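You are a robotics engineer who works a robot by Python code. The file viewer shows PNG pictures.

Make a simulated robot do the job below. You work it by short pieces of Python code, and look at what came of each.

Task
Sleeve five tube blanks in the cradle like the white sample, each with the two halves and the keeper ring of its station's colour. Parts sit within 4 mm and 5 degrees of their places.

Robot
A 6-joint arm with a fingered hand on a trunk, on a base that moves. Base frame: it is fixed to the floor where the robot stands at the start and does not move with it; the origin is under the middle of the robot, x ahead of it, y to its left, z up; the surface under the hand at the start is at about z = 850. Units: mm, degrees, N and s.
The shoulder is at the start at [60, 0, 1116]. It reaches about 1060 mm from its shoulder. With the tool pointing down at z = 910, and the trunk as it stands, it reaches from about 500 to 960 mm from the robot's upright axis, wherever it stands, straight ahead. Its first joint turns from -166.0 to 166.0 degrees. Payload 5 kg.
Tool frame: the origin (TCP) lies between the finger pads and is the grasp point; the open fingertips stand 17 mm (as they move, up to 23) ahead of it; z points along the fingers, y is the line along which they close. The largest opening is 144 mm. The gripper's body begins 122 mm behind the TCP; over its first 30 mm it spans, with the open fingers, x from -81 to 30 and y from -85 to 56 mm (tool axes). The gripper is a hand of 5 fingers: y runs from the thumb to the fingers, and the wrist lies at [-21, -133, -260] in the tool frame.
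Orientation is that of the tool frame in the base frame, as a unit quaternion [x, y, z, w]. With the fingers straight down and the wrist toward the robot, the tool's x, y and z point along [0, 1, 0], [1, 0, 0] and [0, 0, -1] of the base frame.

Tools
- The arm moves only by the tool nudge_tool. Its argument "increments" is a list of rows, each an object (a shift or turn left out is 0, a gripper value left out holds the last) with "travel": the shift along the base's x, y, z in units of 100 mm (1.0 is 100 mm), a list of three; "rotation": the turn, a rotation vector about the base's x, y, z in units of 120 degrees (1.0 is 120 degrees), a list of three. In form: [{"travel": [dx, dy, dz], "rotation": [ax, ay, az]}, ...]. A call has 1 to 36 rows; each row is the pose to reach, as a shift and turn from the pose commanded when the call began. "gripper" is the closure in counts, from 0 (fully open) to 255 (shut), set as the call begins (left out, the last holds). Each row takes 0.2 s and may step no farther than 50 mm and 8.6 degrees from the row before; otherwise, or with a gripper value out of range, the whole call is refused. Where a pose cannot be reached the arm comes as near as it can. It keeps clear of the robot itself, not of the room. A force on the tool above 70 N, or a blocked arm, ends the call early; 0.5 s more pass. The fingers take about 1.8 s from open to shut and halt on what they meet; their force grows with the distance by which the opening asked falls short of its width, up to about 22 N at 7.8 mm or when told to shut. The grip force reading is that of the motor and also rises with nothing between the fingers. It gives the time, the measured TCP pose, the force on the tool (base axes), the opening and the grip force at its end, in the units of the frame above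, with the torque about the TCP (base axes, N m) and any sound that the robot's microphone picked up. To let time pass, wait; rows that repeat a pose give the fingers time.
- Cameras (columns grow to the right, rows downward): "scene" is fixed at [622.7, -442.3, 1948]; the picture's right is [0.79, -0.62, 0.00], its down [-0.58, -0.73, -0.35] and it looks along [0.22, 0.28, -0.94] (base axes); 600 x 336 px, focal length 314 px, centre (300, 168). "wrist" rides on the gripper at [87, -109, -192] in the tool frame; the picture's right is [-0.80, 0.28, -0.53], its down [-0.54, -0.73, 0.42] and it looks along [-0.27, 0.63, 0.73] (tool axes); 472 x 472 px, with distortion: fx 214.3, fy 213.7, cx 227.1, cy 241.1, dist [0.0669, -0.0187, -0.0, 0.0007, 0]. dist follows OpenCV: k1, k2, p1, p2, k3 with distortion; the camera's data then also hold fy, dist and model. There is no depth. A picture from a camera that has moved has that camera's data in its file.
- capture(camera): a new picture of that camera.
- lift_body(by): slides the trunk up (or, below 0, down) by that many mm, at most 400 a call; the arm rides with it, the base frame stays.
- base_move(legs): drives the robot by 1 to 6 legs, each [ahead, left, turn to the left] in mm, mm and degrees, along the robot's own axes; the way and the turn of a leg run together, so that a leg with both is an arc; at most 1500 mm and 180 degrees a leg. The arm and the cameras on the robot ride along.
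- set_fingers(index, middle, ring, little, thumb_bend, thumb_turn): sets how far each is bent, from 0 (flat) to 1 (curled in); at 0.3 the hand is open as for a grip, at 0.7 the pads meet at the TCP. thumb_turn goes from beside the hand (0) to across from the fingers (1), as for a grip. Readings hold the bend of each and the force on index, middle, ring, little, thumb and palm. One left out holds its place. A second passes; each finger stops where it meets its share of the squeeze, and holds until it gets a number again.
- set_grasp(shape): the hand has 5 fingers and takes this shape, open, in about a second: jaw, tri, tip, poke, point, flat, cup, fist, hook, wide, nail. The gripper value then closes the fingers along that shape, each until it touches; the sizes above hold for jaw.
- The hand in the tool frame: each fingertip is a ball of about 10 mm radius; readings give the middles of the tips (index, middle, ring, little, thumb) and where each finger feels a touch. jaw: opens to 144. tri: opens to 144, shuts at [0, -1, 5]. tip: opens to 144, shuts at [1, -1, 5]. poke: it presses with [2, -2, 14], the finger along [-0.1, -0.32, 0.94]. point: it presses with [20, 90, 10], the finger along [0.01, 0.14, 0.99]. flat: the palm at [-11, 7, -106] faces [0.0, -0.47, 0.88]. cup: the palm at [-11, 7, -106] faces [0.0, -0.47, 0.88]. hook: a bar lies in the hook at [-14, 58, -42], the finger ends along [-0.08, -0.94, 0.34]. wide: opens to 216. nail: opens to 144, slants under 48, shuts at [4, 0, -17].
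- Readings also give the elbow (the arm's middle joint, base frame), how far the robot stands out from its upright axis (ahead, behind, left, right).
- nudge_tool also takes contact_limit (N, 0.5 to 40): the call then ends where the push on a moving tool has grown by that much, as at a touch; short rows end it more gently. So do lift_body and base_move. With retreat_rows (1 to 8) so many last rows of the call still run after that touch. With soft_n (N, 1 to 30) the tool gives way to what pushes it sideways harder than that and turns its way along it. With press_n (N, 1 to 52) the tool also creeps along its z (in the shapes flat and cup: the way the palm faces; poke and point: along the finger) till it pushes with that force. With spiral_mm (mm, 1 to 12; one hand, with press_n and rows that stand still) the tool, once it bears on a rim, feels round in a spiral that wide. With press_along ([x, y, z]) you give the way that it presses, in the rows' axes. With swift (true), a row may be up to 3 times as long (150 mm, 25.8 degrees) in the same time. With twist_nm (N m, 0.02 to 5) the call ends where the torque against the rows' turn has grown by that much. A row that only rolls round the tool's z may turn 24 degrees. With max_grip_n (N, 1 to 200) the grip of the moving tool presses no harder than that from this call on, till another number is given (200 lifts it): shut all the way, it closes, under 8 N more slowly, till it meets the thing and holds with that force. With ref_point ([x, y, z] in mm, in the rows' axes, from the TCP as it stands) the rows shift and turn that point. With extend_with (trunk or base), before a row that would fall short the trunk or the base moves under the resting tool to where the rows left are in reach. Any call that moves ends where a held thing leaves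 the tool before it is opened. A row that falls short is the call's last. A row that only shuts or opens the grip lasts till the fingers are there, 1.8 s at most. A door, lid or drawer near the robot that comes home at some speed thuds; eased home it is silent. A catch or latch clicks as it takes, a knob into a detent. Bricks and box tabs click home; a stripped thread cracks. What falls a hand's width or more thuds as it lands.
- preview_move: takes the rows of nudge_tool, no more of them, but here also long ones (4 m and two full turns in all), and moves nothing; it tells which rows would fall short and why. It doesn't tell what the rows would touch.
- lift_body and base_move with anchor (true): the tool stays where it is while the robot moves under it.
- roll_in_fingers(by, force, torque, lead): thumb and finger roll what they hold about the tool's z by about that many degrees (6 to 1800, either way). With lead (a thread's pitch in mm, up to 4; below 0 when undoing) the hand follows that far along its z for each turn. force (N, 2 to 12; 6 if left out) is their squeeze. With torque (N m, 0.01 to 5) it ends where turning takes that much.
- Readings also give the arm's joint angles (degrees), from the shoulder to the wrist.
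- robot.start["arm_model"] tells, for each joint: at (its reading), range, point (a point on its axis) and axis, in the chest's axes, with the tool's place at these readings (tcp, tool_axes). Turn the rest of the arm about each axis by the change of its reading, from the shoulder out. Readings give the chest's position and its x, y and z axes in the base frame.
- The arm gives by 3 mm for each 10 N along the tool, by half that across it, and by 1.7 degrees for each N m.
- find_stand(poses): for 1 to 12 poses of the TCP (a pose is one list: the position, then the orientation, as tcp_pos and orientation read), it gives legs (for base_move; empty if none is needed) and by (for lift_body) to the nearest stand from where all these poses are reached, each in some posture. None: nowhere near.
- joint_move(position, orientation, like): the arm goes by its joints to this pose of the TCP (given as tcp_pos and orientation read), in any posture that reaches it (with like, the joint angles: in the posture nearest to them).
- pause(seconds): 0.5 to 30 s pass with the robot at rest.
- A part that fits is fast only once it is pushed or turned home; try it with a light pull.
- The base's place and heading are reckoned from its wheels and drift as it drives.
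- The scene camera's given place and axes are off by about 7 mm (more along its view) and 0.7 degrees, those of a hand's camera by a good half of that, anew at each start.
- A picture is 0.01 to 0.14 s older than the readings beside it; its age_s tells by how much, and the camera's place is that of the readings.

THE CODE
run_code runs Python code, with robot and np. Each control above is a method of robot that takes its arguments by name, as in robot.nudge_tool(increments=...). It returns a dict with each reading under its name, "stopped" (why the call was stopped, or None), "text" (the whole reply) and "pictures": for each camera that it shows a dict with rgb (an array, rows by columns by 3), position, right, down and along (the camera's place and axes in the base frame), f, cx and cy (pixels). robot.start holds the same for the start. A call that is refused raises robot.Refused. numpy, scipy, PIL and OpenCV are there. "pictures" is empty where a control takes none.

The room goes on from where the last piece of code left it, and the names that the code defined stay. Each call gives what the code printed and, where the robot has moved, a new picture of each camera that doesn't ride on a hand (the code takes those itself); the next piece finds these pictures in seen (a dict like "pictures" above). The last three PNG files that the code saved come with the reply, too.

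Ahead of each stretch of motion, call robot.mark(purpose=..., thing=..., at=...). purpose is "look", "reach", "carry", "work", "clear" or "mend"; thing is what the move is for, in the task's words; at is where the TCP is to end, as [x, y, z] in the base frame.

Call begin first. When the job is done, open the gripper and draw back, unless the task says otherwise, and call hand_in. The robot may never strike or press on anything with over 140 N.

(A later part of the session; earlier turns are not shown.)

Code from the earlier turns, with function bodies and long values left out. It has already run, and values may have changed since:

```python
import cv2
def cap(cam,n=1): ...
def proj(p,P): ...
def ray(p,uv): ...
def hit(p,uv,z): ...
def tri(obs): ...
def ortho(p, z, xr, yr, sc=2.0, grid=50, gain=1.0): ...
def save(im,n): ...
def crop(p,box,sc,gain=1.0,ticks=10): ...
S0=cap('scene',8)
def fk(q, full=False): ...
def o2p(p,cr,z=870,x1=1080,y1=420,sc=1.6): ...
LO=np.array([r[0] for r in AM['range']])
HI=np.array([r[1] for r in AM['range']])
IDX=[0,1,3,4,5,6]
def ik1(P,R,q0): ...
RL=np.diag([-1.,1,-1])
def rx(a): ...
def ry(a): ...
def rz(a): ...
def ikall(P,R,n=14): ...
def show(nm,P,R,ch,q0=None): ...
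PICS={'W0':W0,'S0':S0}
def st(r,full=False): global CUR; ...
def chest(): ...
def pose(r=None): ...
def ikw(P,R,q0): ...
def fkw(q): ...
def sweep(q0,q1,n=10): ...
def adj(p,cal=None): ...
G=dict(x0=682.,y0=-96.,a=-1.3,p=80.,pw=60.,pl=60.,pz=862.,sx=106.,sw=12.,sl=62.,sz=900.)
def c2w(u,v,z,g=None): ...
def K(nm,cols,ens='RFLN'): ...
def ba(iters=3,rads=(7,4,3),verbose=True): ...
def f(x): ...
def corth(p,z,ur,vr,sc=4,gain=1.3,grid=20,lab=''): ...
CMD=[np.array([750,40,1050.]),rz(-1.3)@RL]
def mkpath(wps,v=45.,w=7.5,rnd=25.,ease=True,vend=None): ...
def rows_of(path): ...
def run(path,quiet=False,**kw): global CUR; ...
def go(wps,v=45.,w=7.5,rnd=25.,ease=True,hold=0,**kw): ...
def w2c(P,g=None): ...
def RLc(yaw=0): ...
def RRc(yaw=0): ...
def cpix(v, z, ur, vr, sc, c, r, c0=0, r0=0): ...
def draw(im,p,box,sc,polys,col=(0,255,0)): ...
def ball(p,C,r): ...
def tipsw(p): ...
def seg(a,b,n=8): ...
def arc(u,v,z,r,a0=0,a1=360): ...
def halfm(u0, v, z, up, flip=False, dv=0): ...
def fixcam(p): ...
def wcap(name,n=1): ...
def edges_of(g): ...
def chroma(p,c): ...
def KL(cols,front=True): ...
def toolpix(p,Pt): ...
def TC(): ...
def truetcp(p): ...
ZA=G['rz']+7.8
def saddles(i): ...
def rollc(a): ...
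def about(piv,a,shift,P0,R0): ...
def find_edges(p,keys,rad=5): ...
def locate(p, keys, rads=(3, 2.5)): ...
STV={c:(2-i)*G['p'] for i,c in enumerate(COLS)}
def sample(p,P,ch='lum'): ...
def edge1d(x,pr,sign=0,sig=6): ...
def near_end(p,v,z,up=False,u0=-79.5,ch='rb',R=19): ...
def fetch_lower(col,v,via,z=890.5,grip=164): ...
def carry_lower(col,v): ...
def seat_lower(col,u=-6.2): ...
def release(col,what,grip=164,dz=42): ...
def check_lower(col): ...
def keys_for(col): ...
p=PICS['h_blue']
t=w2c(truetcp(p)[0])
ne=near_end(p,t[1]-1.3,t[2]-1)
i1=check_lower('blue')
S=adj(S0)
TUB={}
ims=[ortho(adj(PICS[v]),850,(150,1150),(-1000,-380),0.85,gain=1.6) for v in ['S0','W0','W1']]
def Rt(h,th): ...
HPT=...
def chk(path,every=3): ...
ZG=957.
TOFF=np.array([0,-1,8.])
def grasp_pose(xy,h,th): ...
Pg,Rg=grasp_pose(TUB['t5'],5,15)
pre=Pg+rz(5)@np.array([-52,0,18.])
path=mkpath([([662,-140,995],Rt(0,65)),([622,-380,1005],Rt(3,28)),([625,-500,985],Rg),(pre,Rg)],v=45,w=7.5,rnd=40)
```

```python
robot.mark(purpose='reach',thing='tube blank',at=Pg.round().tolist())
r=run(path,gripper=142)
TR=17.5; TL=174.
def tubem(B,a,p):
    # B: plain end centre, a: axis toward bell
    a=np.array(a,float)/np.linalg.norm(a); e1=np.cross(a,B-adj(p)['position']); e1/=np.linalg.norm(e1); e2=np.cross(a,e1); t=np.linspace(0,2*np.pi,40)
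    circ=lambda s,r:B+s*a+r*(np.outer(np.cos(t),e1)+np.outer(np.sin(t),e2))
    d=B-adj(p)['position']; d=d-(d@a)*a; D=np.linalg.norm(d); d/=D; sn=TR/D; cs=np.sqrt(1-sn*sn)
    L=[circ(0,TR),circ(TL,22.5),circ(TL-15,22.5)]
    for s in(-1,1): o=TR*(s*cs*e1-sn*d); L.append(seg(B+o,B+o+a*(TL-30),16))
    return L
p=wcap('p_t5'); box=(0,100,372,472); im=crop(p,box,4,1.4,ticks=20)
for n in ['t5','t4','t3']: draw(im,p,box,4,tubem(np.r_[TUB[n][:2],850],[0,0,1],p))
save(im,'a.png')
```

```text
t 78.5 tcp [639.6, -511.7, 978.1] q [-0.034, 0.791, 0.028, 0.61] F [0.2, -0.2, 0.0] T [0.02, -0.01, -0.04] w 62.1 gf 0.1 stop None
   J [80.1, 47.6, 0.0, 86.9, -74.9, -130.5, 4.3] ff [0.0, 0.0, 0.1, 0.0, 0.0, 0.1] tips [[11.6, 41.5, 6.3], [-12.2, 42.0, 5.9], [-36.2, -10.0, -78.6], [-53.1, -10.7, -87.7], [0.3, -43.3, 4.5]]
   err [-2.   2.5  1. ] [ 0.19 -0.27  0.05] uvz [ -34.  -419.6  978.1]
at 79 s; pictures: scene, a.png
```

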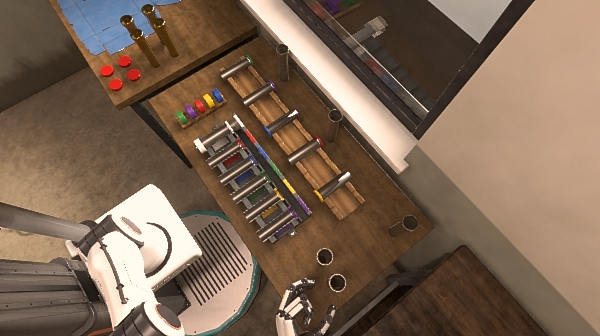

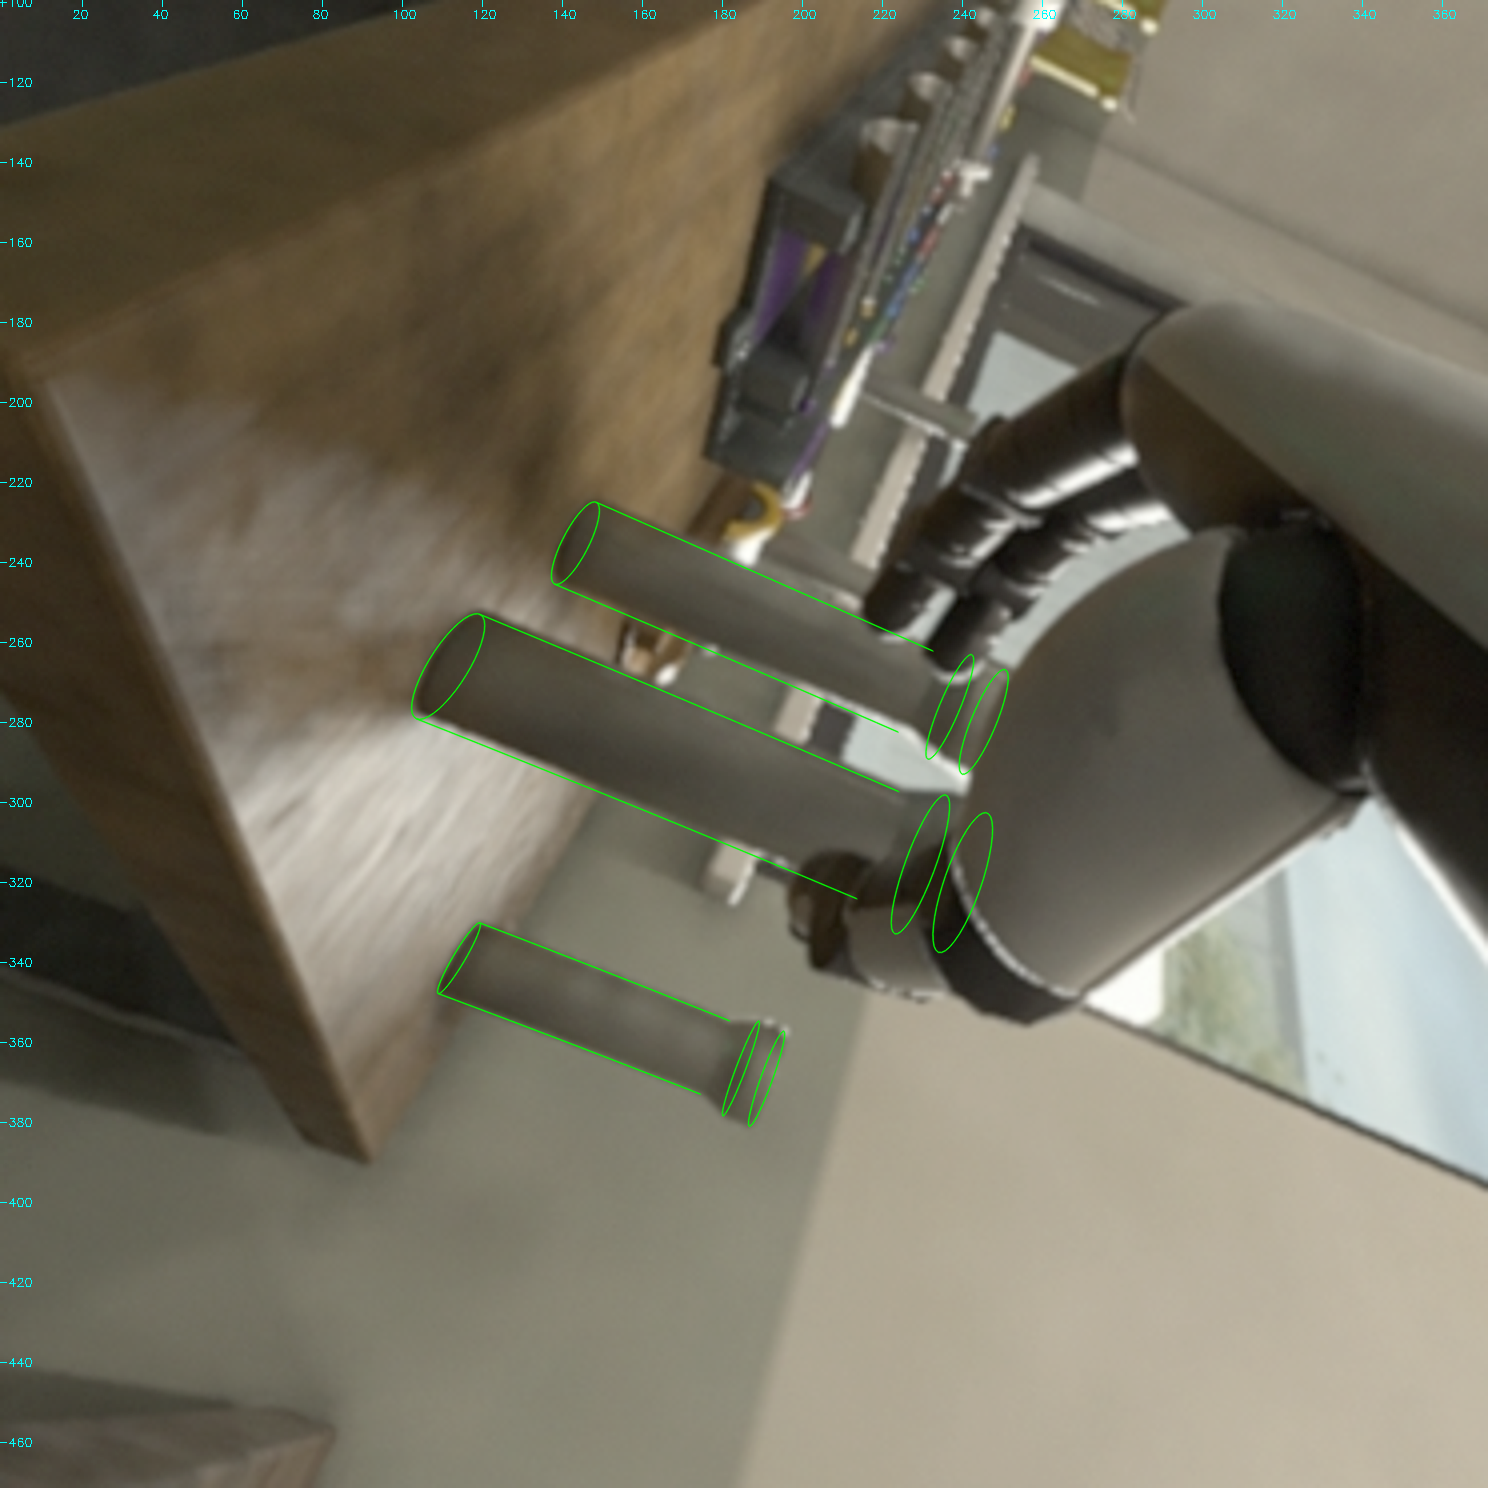

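```python
r=go([(Pg,Rg)],v=20)
S2=cap('scene'); PICS['S2']=S2
p=wcap('g_t5'); box=(80,190,300,380); im=crop(p,box,3.6,1.5,ticks=20); draw(im,p,box,3.6,tubem(np.r_[TUB['t5'][:2],850],[0,0,1],p))
r=run([tuple(CMD)],gripper=255,max_grip_n=14); print(r.get('touch'))
p2=wcap('k_t5'); im2=crop(p2,box,3.6,1.5,ticks=20); draw(im2,p2,box,3.6,tubem(np.r_[TUB['t5'][:2],850],[0,0,1],p2))
save(np.hstack([im,im2]),'a.png')
save(crop(S2,(275,240,365,336),12,1.4),'b.png')
```

```text
t 80.5 tcp [693.2, -508.0, 958.9] q [-0.034, 0.792, 0.028, 0.61] F [1.1, -0.2, 0.6] T [-0.03, 0.02, 0.01] w 62.1 gf 0.0 stop None
   J [75.2, 50.6, 0.0, 84.5, -74.7, -124.9, 2.1] ff [0.1, 0.1, 0.0, 0.1, 0.0, 0.0] tips [[11.6, 41.5, 6.3], [-12.2, 42.0, 5.9], [-36.2, -10.0, -78.6], [-53.1, -10.7, -87.7], [0.3, -43.3, 4.5]]
   err [-0.2  1.6 -0.2] [ 0.18 -0.2   0.04] uvz [  19.4 -414.5  958.9] 
t 82.2 tcp [692.9, -509.3, 960.1] q [-0.034, 0.792, 0.028, 0.61] F [-0.5, 0.5, 0.2] T [-0.03, 0.0, 0.03] w 29.7 gf 13.7 stop None
   J [75.2, 50.5, 0.0, 84.7, -74.7, -124.9, 2.1] ff [1.8, 3.0, 0.1, 0.0, 4.3, 0.0] tips [[12.4, 21.6, 6.1], [-11.9, 22.8, 6.1], [-36.0, -9.7, -80.4], [-51.2, -11.4, -88.0], [0.3, -30.3, 3.9]]
   err [-0.5  0.3  1. ] [ 0.18 -0.2   0.04] uvz [  19.2 -415.8  960.1] 
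[[11.9, 14.5, 7.2], [-11.8, 14.4, 5.6], None, None, [-0.2, -21.2, 4.7]]
at 82 s; pictures: scene, a.png, b.png
```

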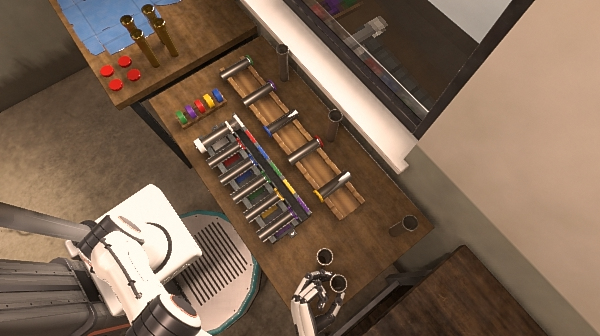

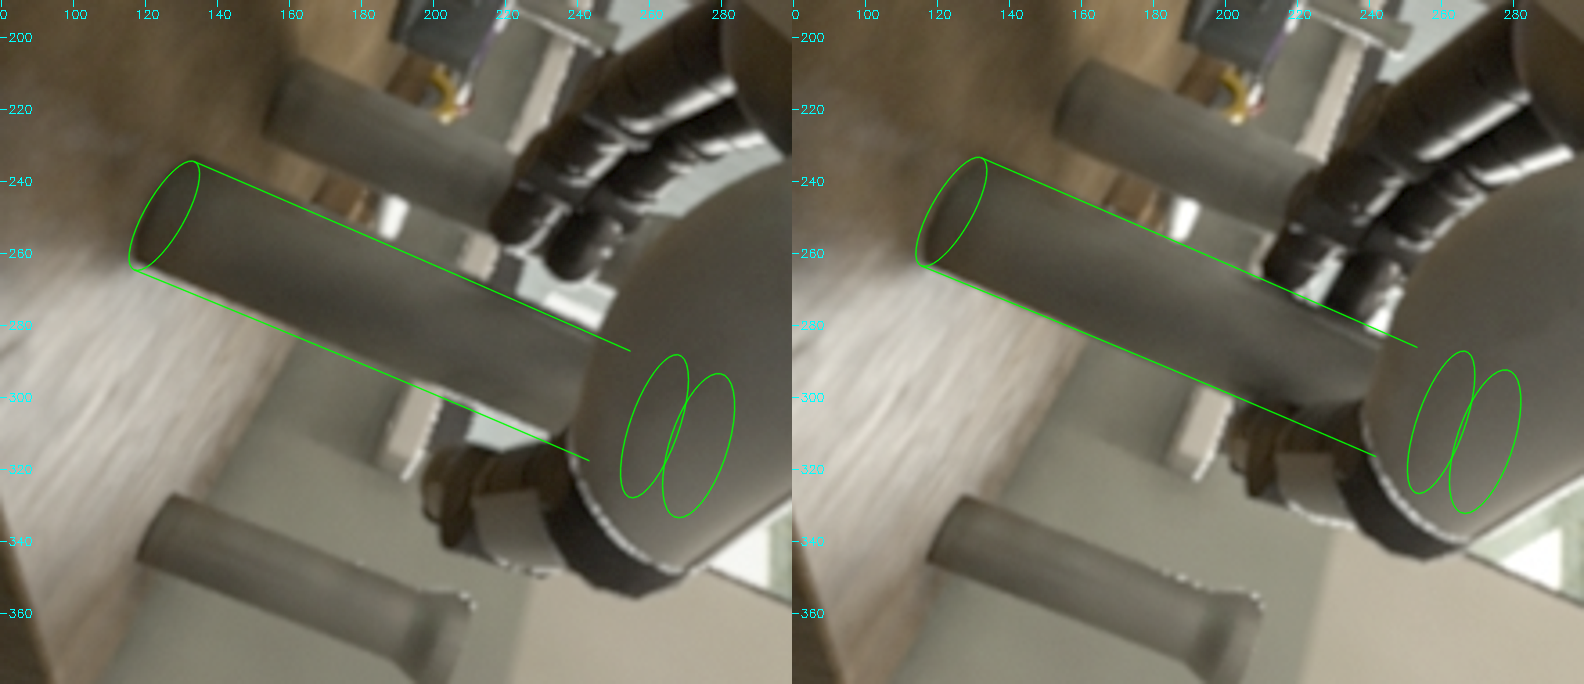

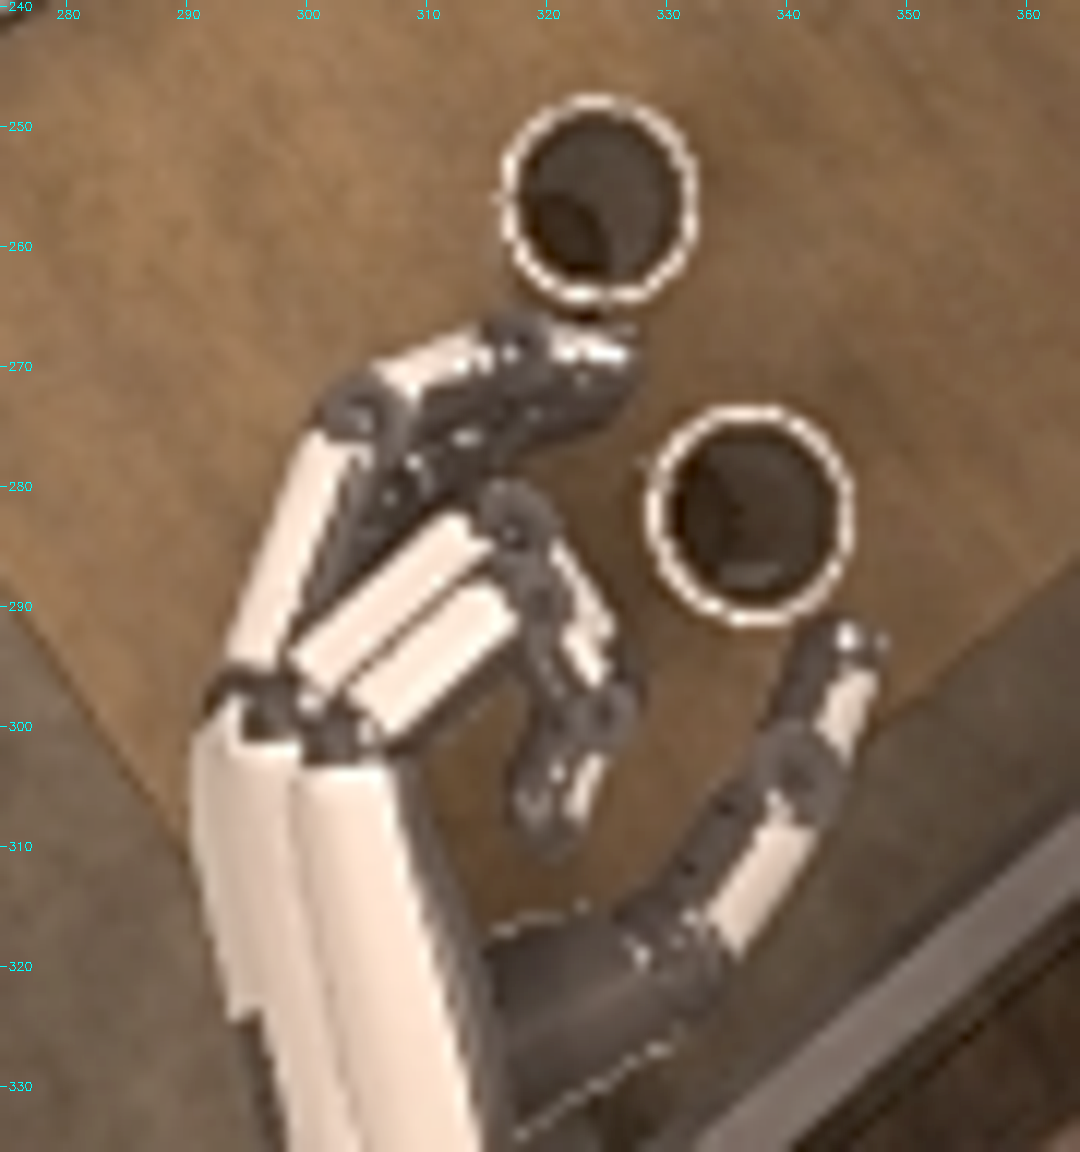

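```python
def tortho(p,Ptcp,R,x,sc=5,yr=(-110,110),zr=(-170,40)):
    ys=yr[0]+np.arange(int((yr[1]-yr[0])*sc))/sc; zs=zr[0]+np.arange(int((zr[1]-zr[0])*sc))/sc
    Z,Y=np.meshgrid(zs,ys,indexing='ij'); P=Ptcp+np.stack([np.full_like(Y,x),Y,Z],-1)@R.T
    uv=proj(adj(p),P).astype(np.float32); im=cv2.remap(p['rgb'],uv[...,0],uv[...,1],cv2.INTER_CUBIC).copy()
    for z in range(zr[0]+10,zr[1],10):
        for y in range(yr[0]+10,yr[1],10): cv2.drawMarker(im,(int((y-yr[0])*sc),int((z-zr[0])*sc)),(0,255,255),cv2.MARKER_CROSS,4,1)
        cv2.putText(im,str(z),(2,int((z-zr[0])*sc)+4),0,.4,(0,255,255),1)
    for y in range(yr[0]+10,yr[1],10): cv2.putText(im,str(y),(int((y-yr[0])*sc)-10,12),0,.4,(0,255,255),1)
    return im
Pt,Rt_=truetcp(PICS['g_t5']); save(tortho(S2,Pt,Rt_,-12),'b.png')
def place_pose(col,th,zaxis,ty=-3.,unear=-80.5,sl=107.4):
    R=Rt(G['a'],90+th); return c2w(unear+sl,STV[col],zaxis)-R@np.array([0,ty,7.]),R
Ph,Rp=place_pose('purple',15,ZA+27)
path=mkpath([(Pg+[-4,0,40],Rg),([662,-480,1080],Rt(3,42)),([690,-350,1055],Rt(0,82)),(Ph+[0,0,45],Rp),(Ph,Rp)],v=40,w=7,rnd=40)
chk(path)
robot.mark(purpose='carry',thing='tube blank',at=(Ph-[0,0,18]).round().tolist())
r=run(path+[path[-1]]); print(r.get('touch'))
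p=wcap('ht_purple'); locate(p,keys_for('purple'))
T,R=truetcp(p); A=T+R@[0,-3,7.]; ax=R@np.array([-np.cos(np.radians(15)),0,-np.sin(np.radians(15))])
box=(80,190,300,400); im=crop(p,box,6,1.5); draw(im,p,box,6,tubem(A-107.4*ax,ax,p)); draw(im,p,box,6,halfm(-79.3,STV['purple'],ZA,False),(255,255,0)); save(im,'a.png')
print(w2c(A-107.4*ax),w2c(A))
```

```text
0 [ 692. -510.  977.] [  75.   49.   85.  -74. -126.    4.] cam [ 494. -636.  942.] wr [ 459. -664. 1064.]
3 [ 674. -493. 1046.] [  74.   34.   89.  -84. -122.   20.] cam [ 472. -615. 1068.] wr [ 470. -640. 1195.]
6 [ 668. -451. 1074.] [  67.   24.   90.  -97. -117.   39.] cam [ 485. -568. 1169.] wr [ 527. -590. 1289.]
9 [ 683. -384. 1062.] [  55.   20.   92. -110. -113.   59.] cam [ 541. -496. 1216.] wr [ 622. -519. 1314.]
12 [ 698. -307. 1021.] [  41.   24.   92. -118. -112.   81.] cam [ 617. -415. 1216.] wr [ 727. -441. 1280.]
15 [ 709. -251.  944.] [  33.   33.   91. -122. -107.   90.] cam [ 672. -359. 1152.] wr [ 793. -386. 1189.]
16 [ 709. -251.  932.] [  33.   34.   92. -123. -105.   88.] cam [ 672. -359. 1140.] wr [ 793. -386. 1178.]
rows 17 min margin 37.4 max err 0.0 max step 7.9
t 86.0 tcp [708.1, -251.9, 964.1] q [0.012, 0.991, 0.001, -0.136] F [-0.2, -0.8, -0.3] T [0.02, 0.03, -0.02] w 4.9 gf 0.1 stop stopped in row 17: the held thing left the tool; the commanded pose is now the measured one
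   J [33.0, 31.9, 0.0, 90.5, -120.8, -110.0, 92.6] ff [0.0, 0.0, 0.0, 0.0, 0.0, 0.0] tips [[12.9, 14.0, 6.2], [-13.0, 12.7, 6.3], [-35.7, -11.2, -79.5], [-50.6, -12.9, -88.0], [0.4, -17.4, 4.9]]
   TEXT: time_s: 86.0 | stopped in row 17: the held thing left the tool; the commanded pose is now the measured one
   err [-1.1 -1.  32.2] [-0.06  0.63  0.12] uvz [  27.6 -158.1  964.1] 
None
locate n 5 dp [ 0.    0.03  0.01  0.   -0.   -0.  ] rms 0.17 tcp [  27.9 -157.7  963.9]
[ -81.37837389 -160.82172251  958.25755935] [  26.01599785 -160.68960071  957.16601784]
at 86 s; pictures: scene, b.png, a.png
```

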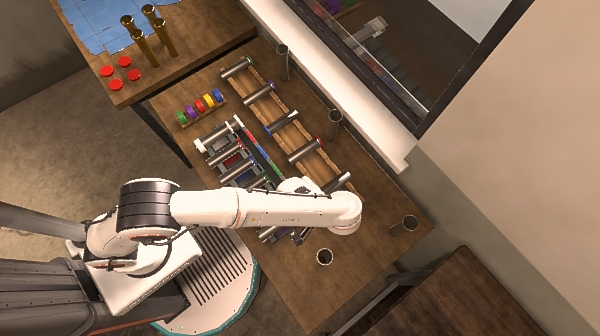

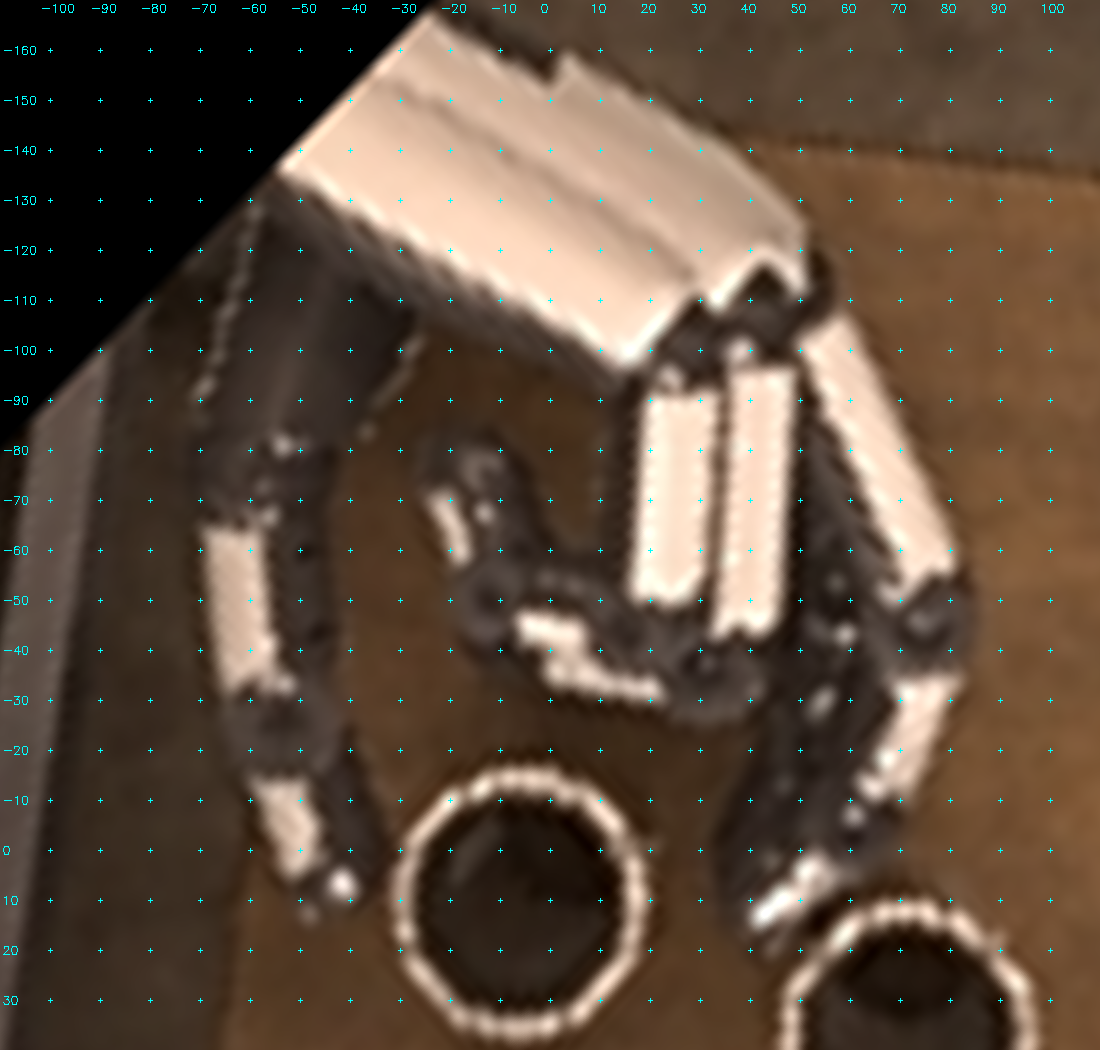

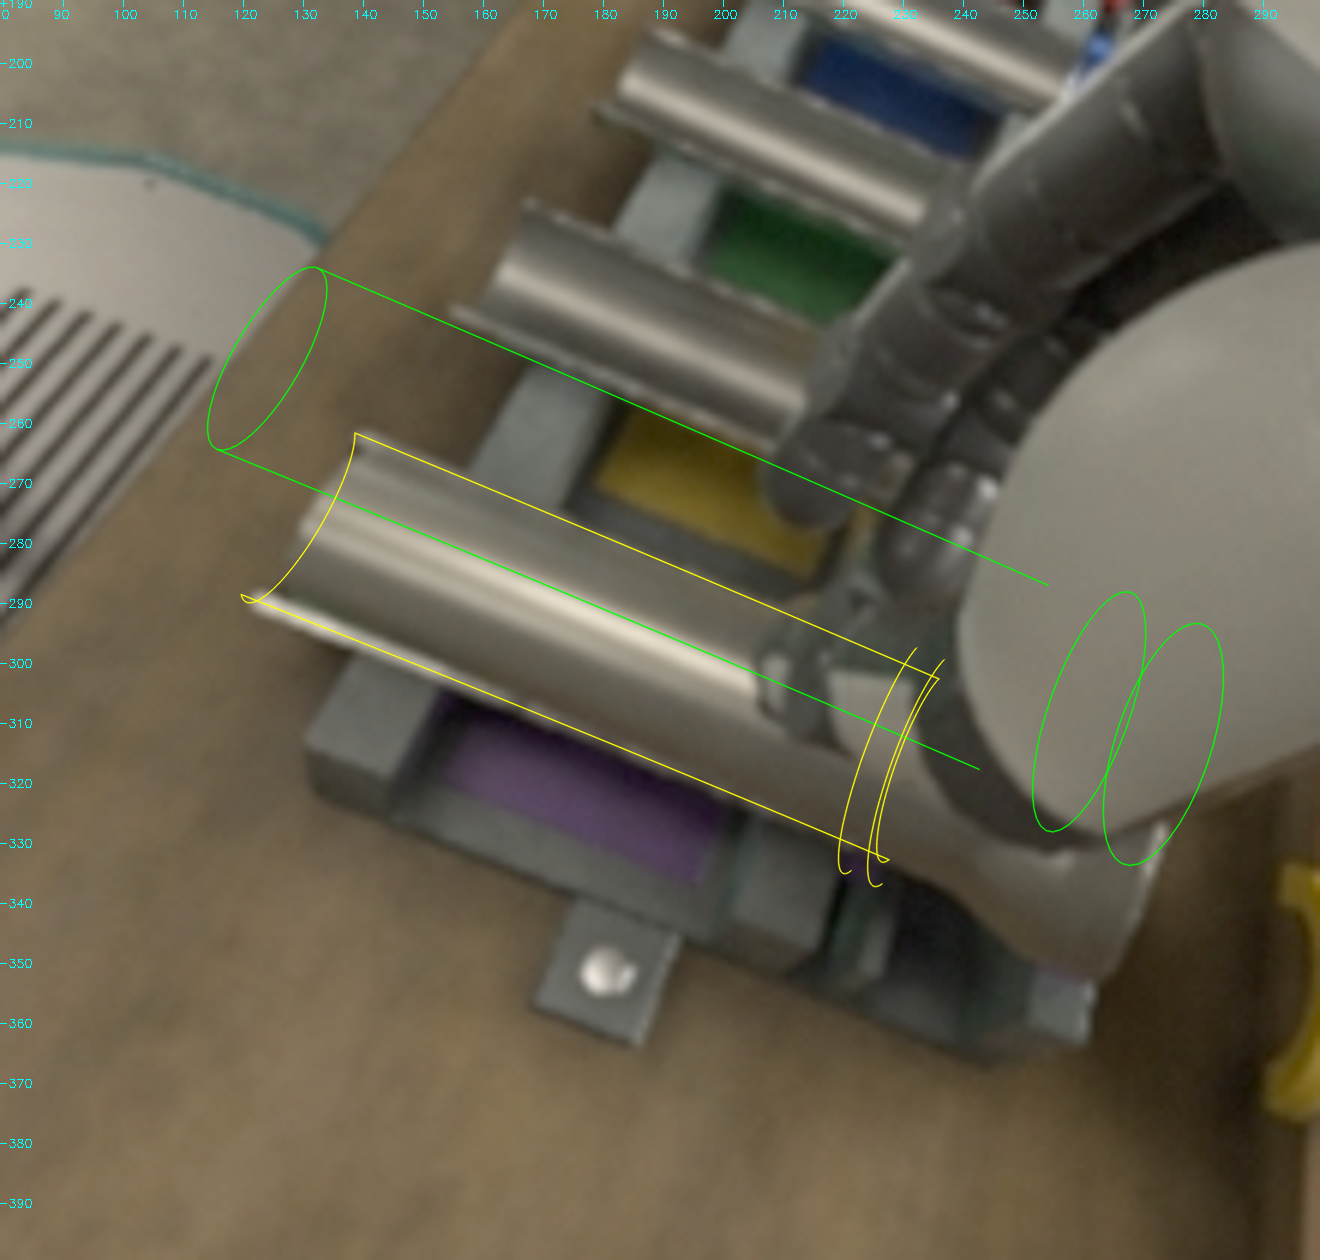

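```python
print(r['text'])
save(crop(p,(100,240,300,390),7.5,1.6),'a.png')
S3=cap('scene'); save(crop(S3,(245,185,345,265),13,1.4),'b.png')
save(np.hstack([corth(p,z,(-100,140),(-220,-110),4,lab=str(z),grid=10,gain=1.6) for z in (898,910,925)]),'c.png')
```

```text
time_s: 86.0
tcp_pos: [708.1, -251.9, 964.1]
orientation: [0.012, 0.991, 0.001, -0.136]
force: [-0.2, -0.8, -0.3]
torque: [0.02, 0.03, -0.02]
width: 4.9
gripper_force: 0.1
shape: tri
bend: [0.67, 0.69, 0.95, 0.96, 0.68, 1.0]
finger forces: [0.0, 0.0, 0.0, 0.0, 0.0, 0.0]
fingertips: [[12.9, 14.0, 6.2], [-13.0, 12.7, 6.3], [-35.7, -11.2, -79.5], [-50.6, -12.9, -88.0], [0.4, -17.4, 4.9]]
joint angles: [33.0, 31.9, 0.0, 90.5, -120.8, -110.0, 92.6]
elbow: [487.7, -186.2, 1394.7]
joints allow a turn about the tool's z of: [100.0, -120.0]
trunk travel left (down, up): [-525.0, 65.0]
robot x, y, heading: [241.2, -71.5, 0.4]
stands out: [610.0, 319.0, 319.0, 375.0]
chest position: [241.8, -68.5, 1115.8]
chest axes: [[1.0, 0.0046, -0.001], [-0.0046, 1.0, 0.0004], [0.001, -0.0004, 1.0]]
stopped in row 17: the held thing left the tool; the commanded pose is now the measured one
at 86 s; pictures: a.png, b.png, c.png
```

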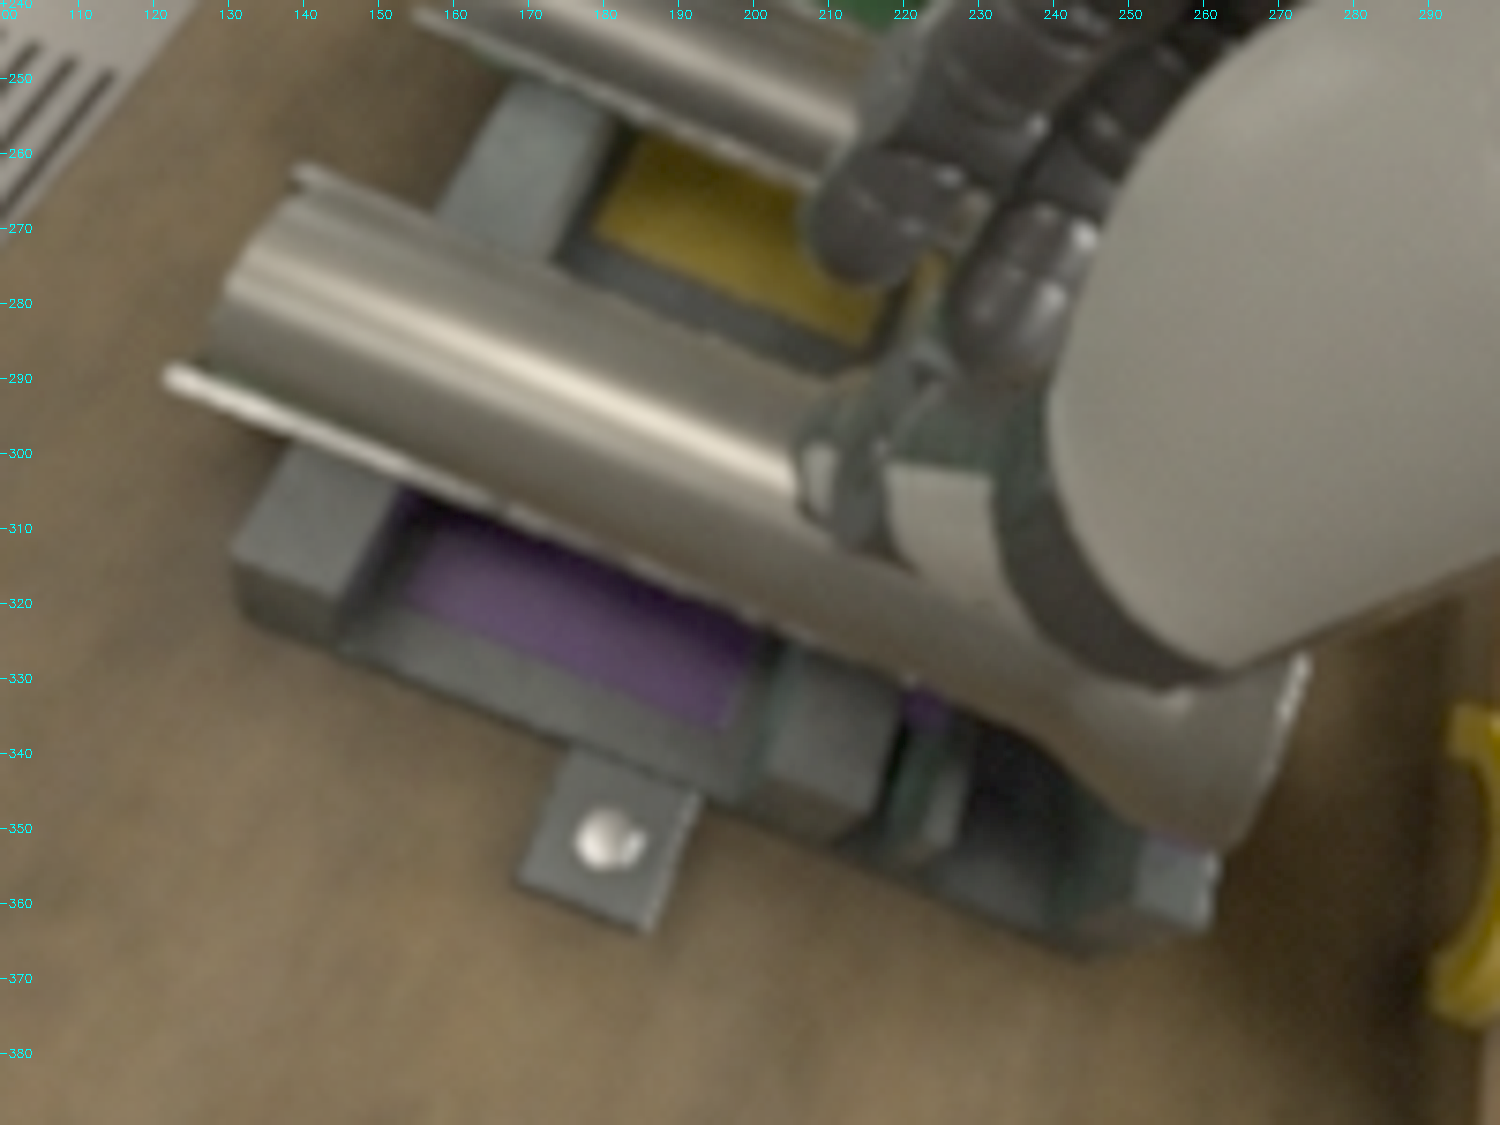

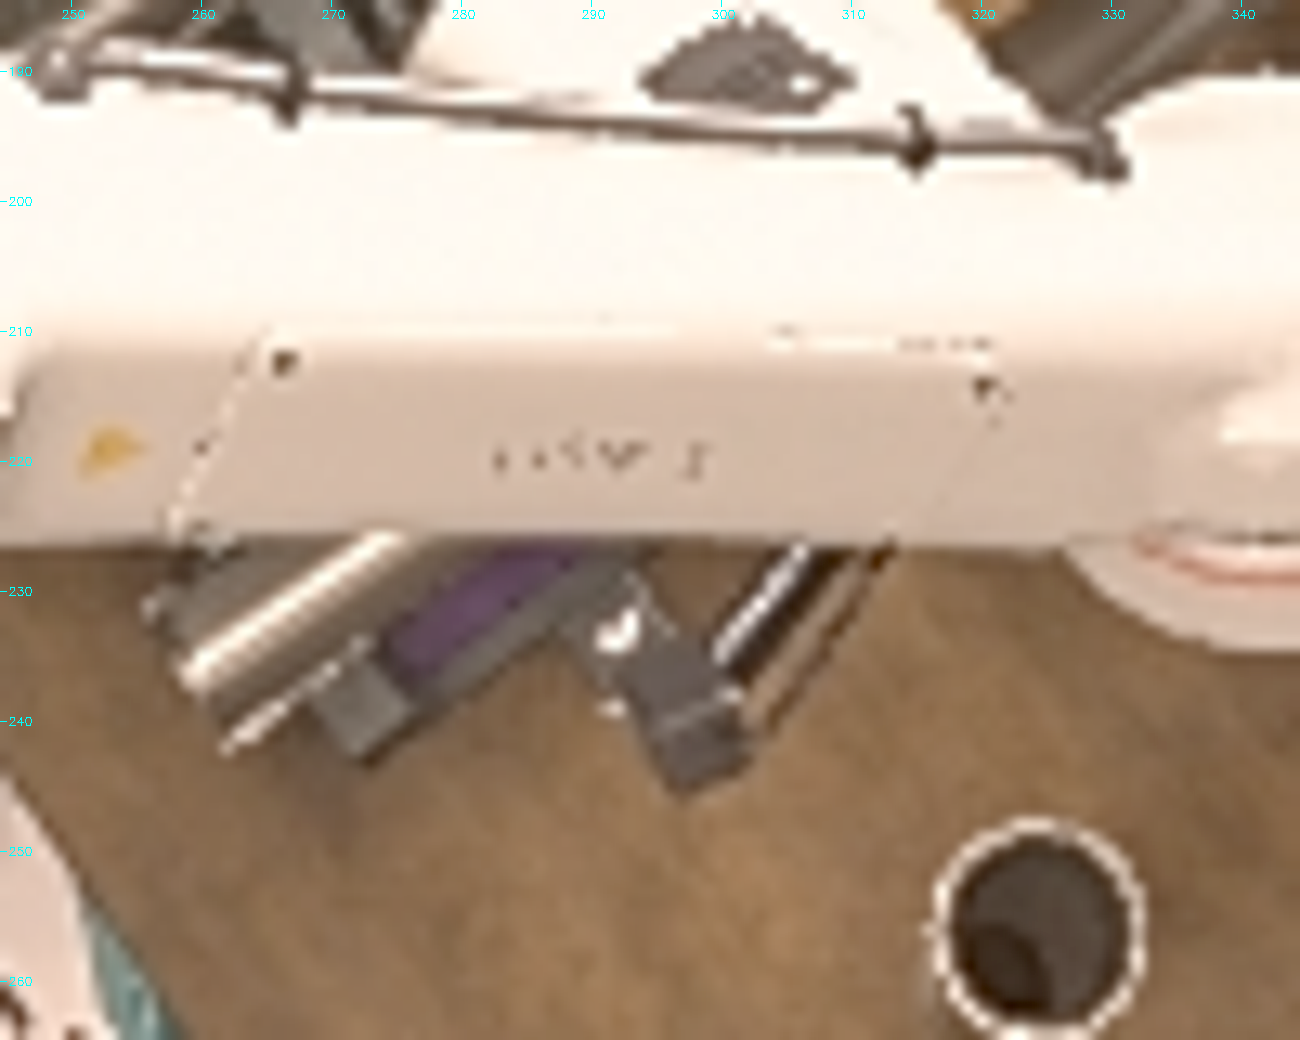

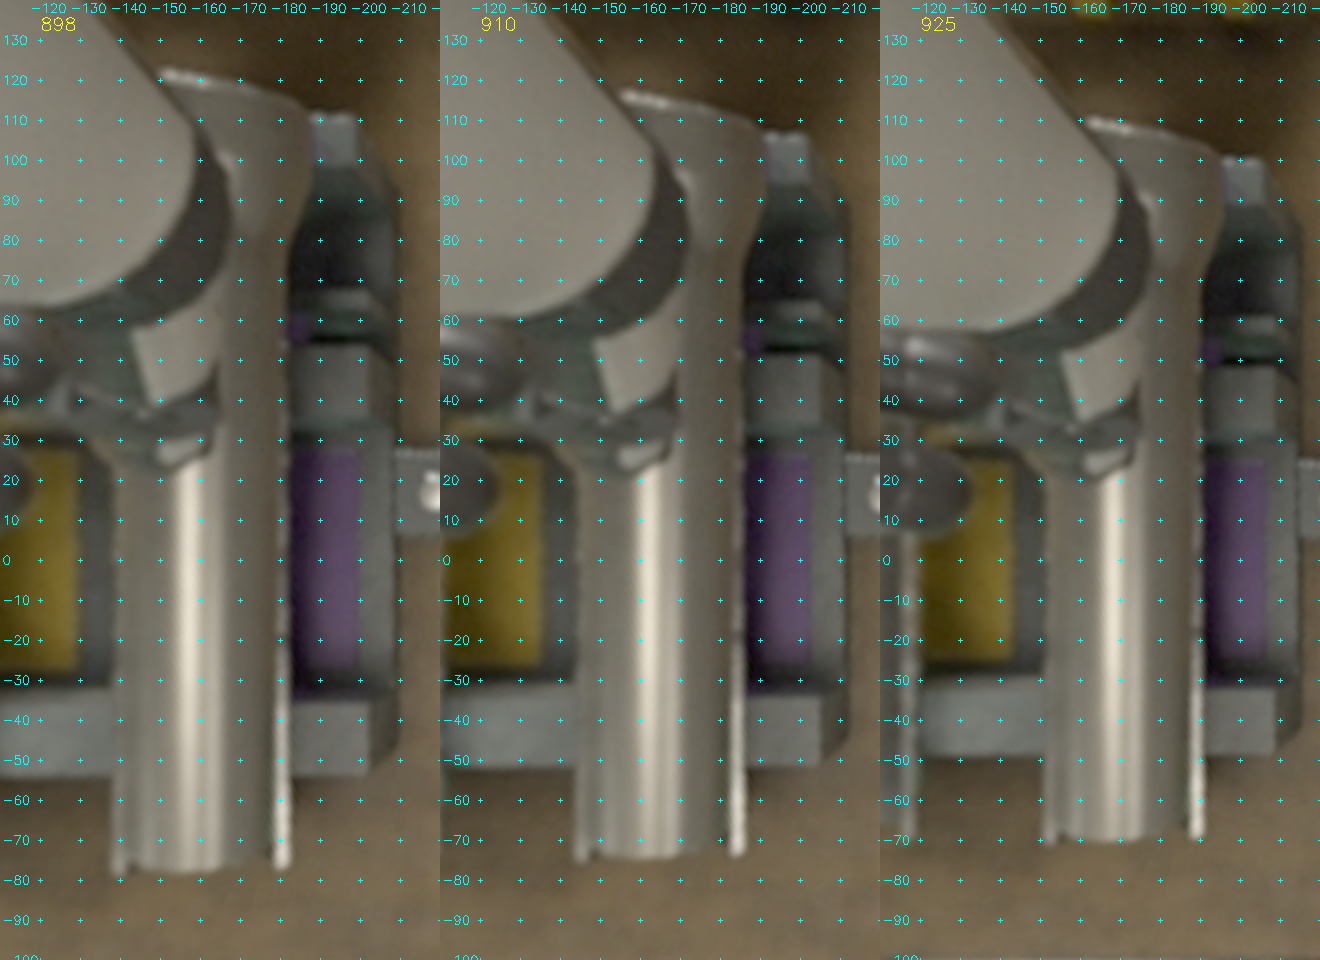

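```python
TR=17.7
locate(p,K('s',['purple'],'RFN')+K('p',['purple'],'RFN')+K('p',['yellow'],'N')+K('f',['lumpurple','lumyellow'],'N'))
B=c2w(-70.5,-160.1,897.7); E_=c2w(101,-171,924.8); ax=(E_-B)/np.linalg.norm(E_-B)
box=(100,240,300,390); im=crop(p,box,7.5,1.6); draw(im,p,box,7.5,tubem(B,ax,p)); draw(im,p,box,7.5,halfm(-79.3,STV['purple'],ZA-.8,False),(255,255,0)); save(im,'a.png')
```

```text
locate n 17 dp [ 0.11  0.04 -0.02  0.   -0.01 -0.01] rms 0.22 tcp [  28.1 -157.7  963.9]
at 86 s; pictures: a.png
```

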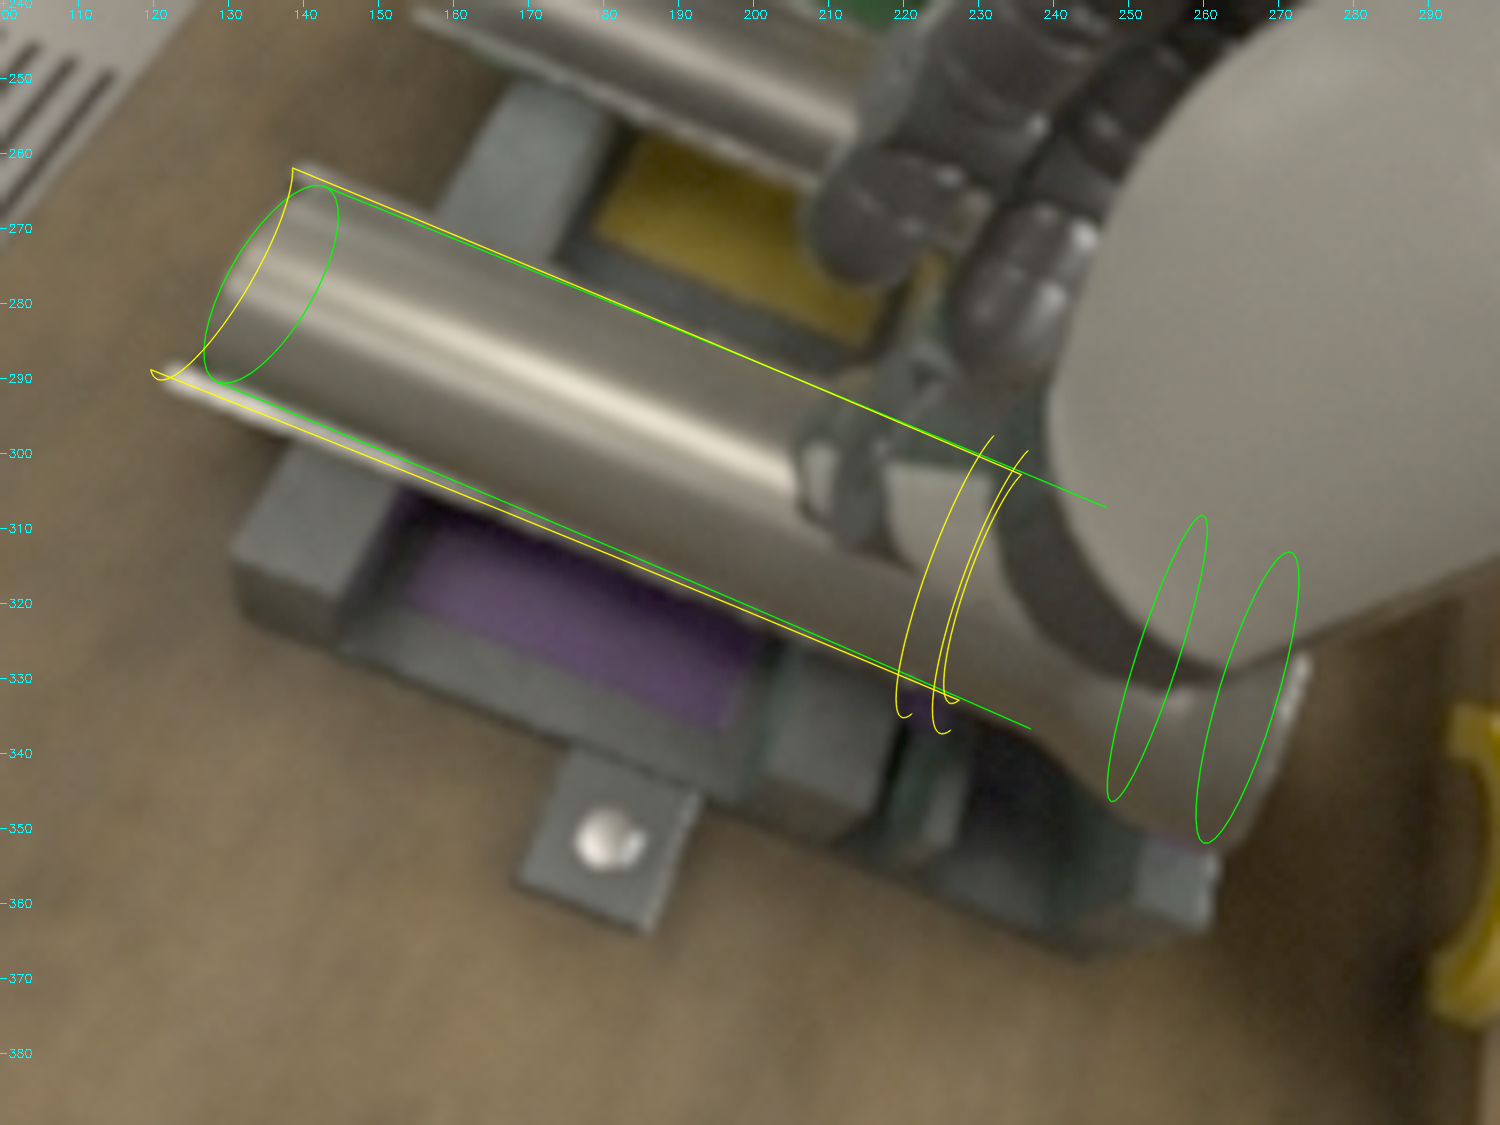

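```python
TL=176.
Rm=rz(G['a']-3.6)@ry(-9)@RL; Am=B+102*ax; Pm=Am-Rm@np.array([0,-1.2,2.5])
robot.mark(purpose='mend',thing='tube blank in the purple station',at=Pm.round().tolist())
r=go([(Pm-Rm[:,2]*32,Rm)],v=10,w=7,gripper=160)
r=go([(Pm,Rm)],v=8,ease=False,contact_limit=3); print(r.get('touch'))
p=wcap('m1'); box=(90,210,290,380); im=crop(p,box,4,1.6); draw(im,p,box,4,tubem(B,ax,p))
r=run([tuple(CMD)]*3,gripper=255,max_grip_n=14); print(r.get('touch'))
p=wcap('m2'); im2=crop(p,box,4,1.6); draw(im2,p,box,4,tubem(B,ax,p)); save(np.hstack([im,im2]),'a.png')
```

```text
t 87.6 tcp [705.1, -257.4, 948.1] q [0.047, 0.996, -0.001, 0.08] F [0.3, -0.5, -0.5] T [-0.01, -0.02, 0.0] w 54.0 gf 0.1 stop None
   J [41.2, 18.6, 0.0, 111.0, -118.5, -85.5, 57.5] ff [0.1, 0.1, 0.0, 0.1, 0.1, 0.0] tips [[11.0, 35.7, 4.7], [-12.5, 36.5, 5.9], [-34.3, -9.0, -78.3], [-51.0, -11.5, -87.2], [0.2, -37.7, 4.2]]
   err [0.1 1.3 0.4] [ 0.3  -0.2  -0.28] uvz [  24.8 -163.7  948.1] 
t 89.3 tcp [709.9, -260.2, 915.0] q [0.045, 0.996, -0.002, 0.08] F [-0.6, -0.1, 0.7] T [0.0, 0.02, 0.02] w 54.0 gf 0.1 stop None
   J [40.9, 22.3, 0.0, 111.0, -119.1, -81.7, 54.1] ff [0.0, 0.0, 0.0, 0.1, 0.0, 0.0] tips [[11.0, 35.7, 4.7], [-12.5, 36.5, 5.9], [-34.3, -9.0, -78.3], [-51.0, -11.5, -87.2], [0.2, -37.7, 4.2]]
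   err [-0.1 -1.1 -1.1] [ 0.17 -0.19 -0.06] uvz [  29.7 -166.3  915. ] 
None
t 91.4 tcp [709.6, -257.9, 916.2] q [0.046, 0.996, -0.001, 0.081] F [1.2, 2.9, -0.5] T [0.04, -0.08, 0.01] w 31.4 gf 13.7 stop None
   J [40.9, 22.3, 0.0, 111.0, -119.0, -81.7, 54.0] ff [7.5, 7.6, 0.0, 0.0, 11.7, 0.1] tips [[13.3, 23.2, 6.2], [-12.7, 23.1, 6.4], [-36.0, -9.4, -87.3], [-50.1, -10.3, -95.2], [-0.2, -27.9, 3.8]]
   err [-0.4  1.2  0.1] [ 0.29 -0.31 -0.17] uvz [  29.3 -164.   916.2] 
[[14.8, 20.7, 11.3], [-13.0, 16.0, 5.4], None, None, [0.4, -20.0, 1.9]]
at 91 s; pictures: scene, a.png
```

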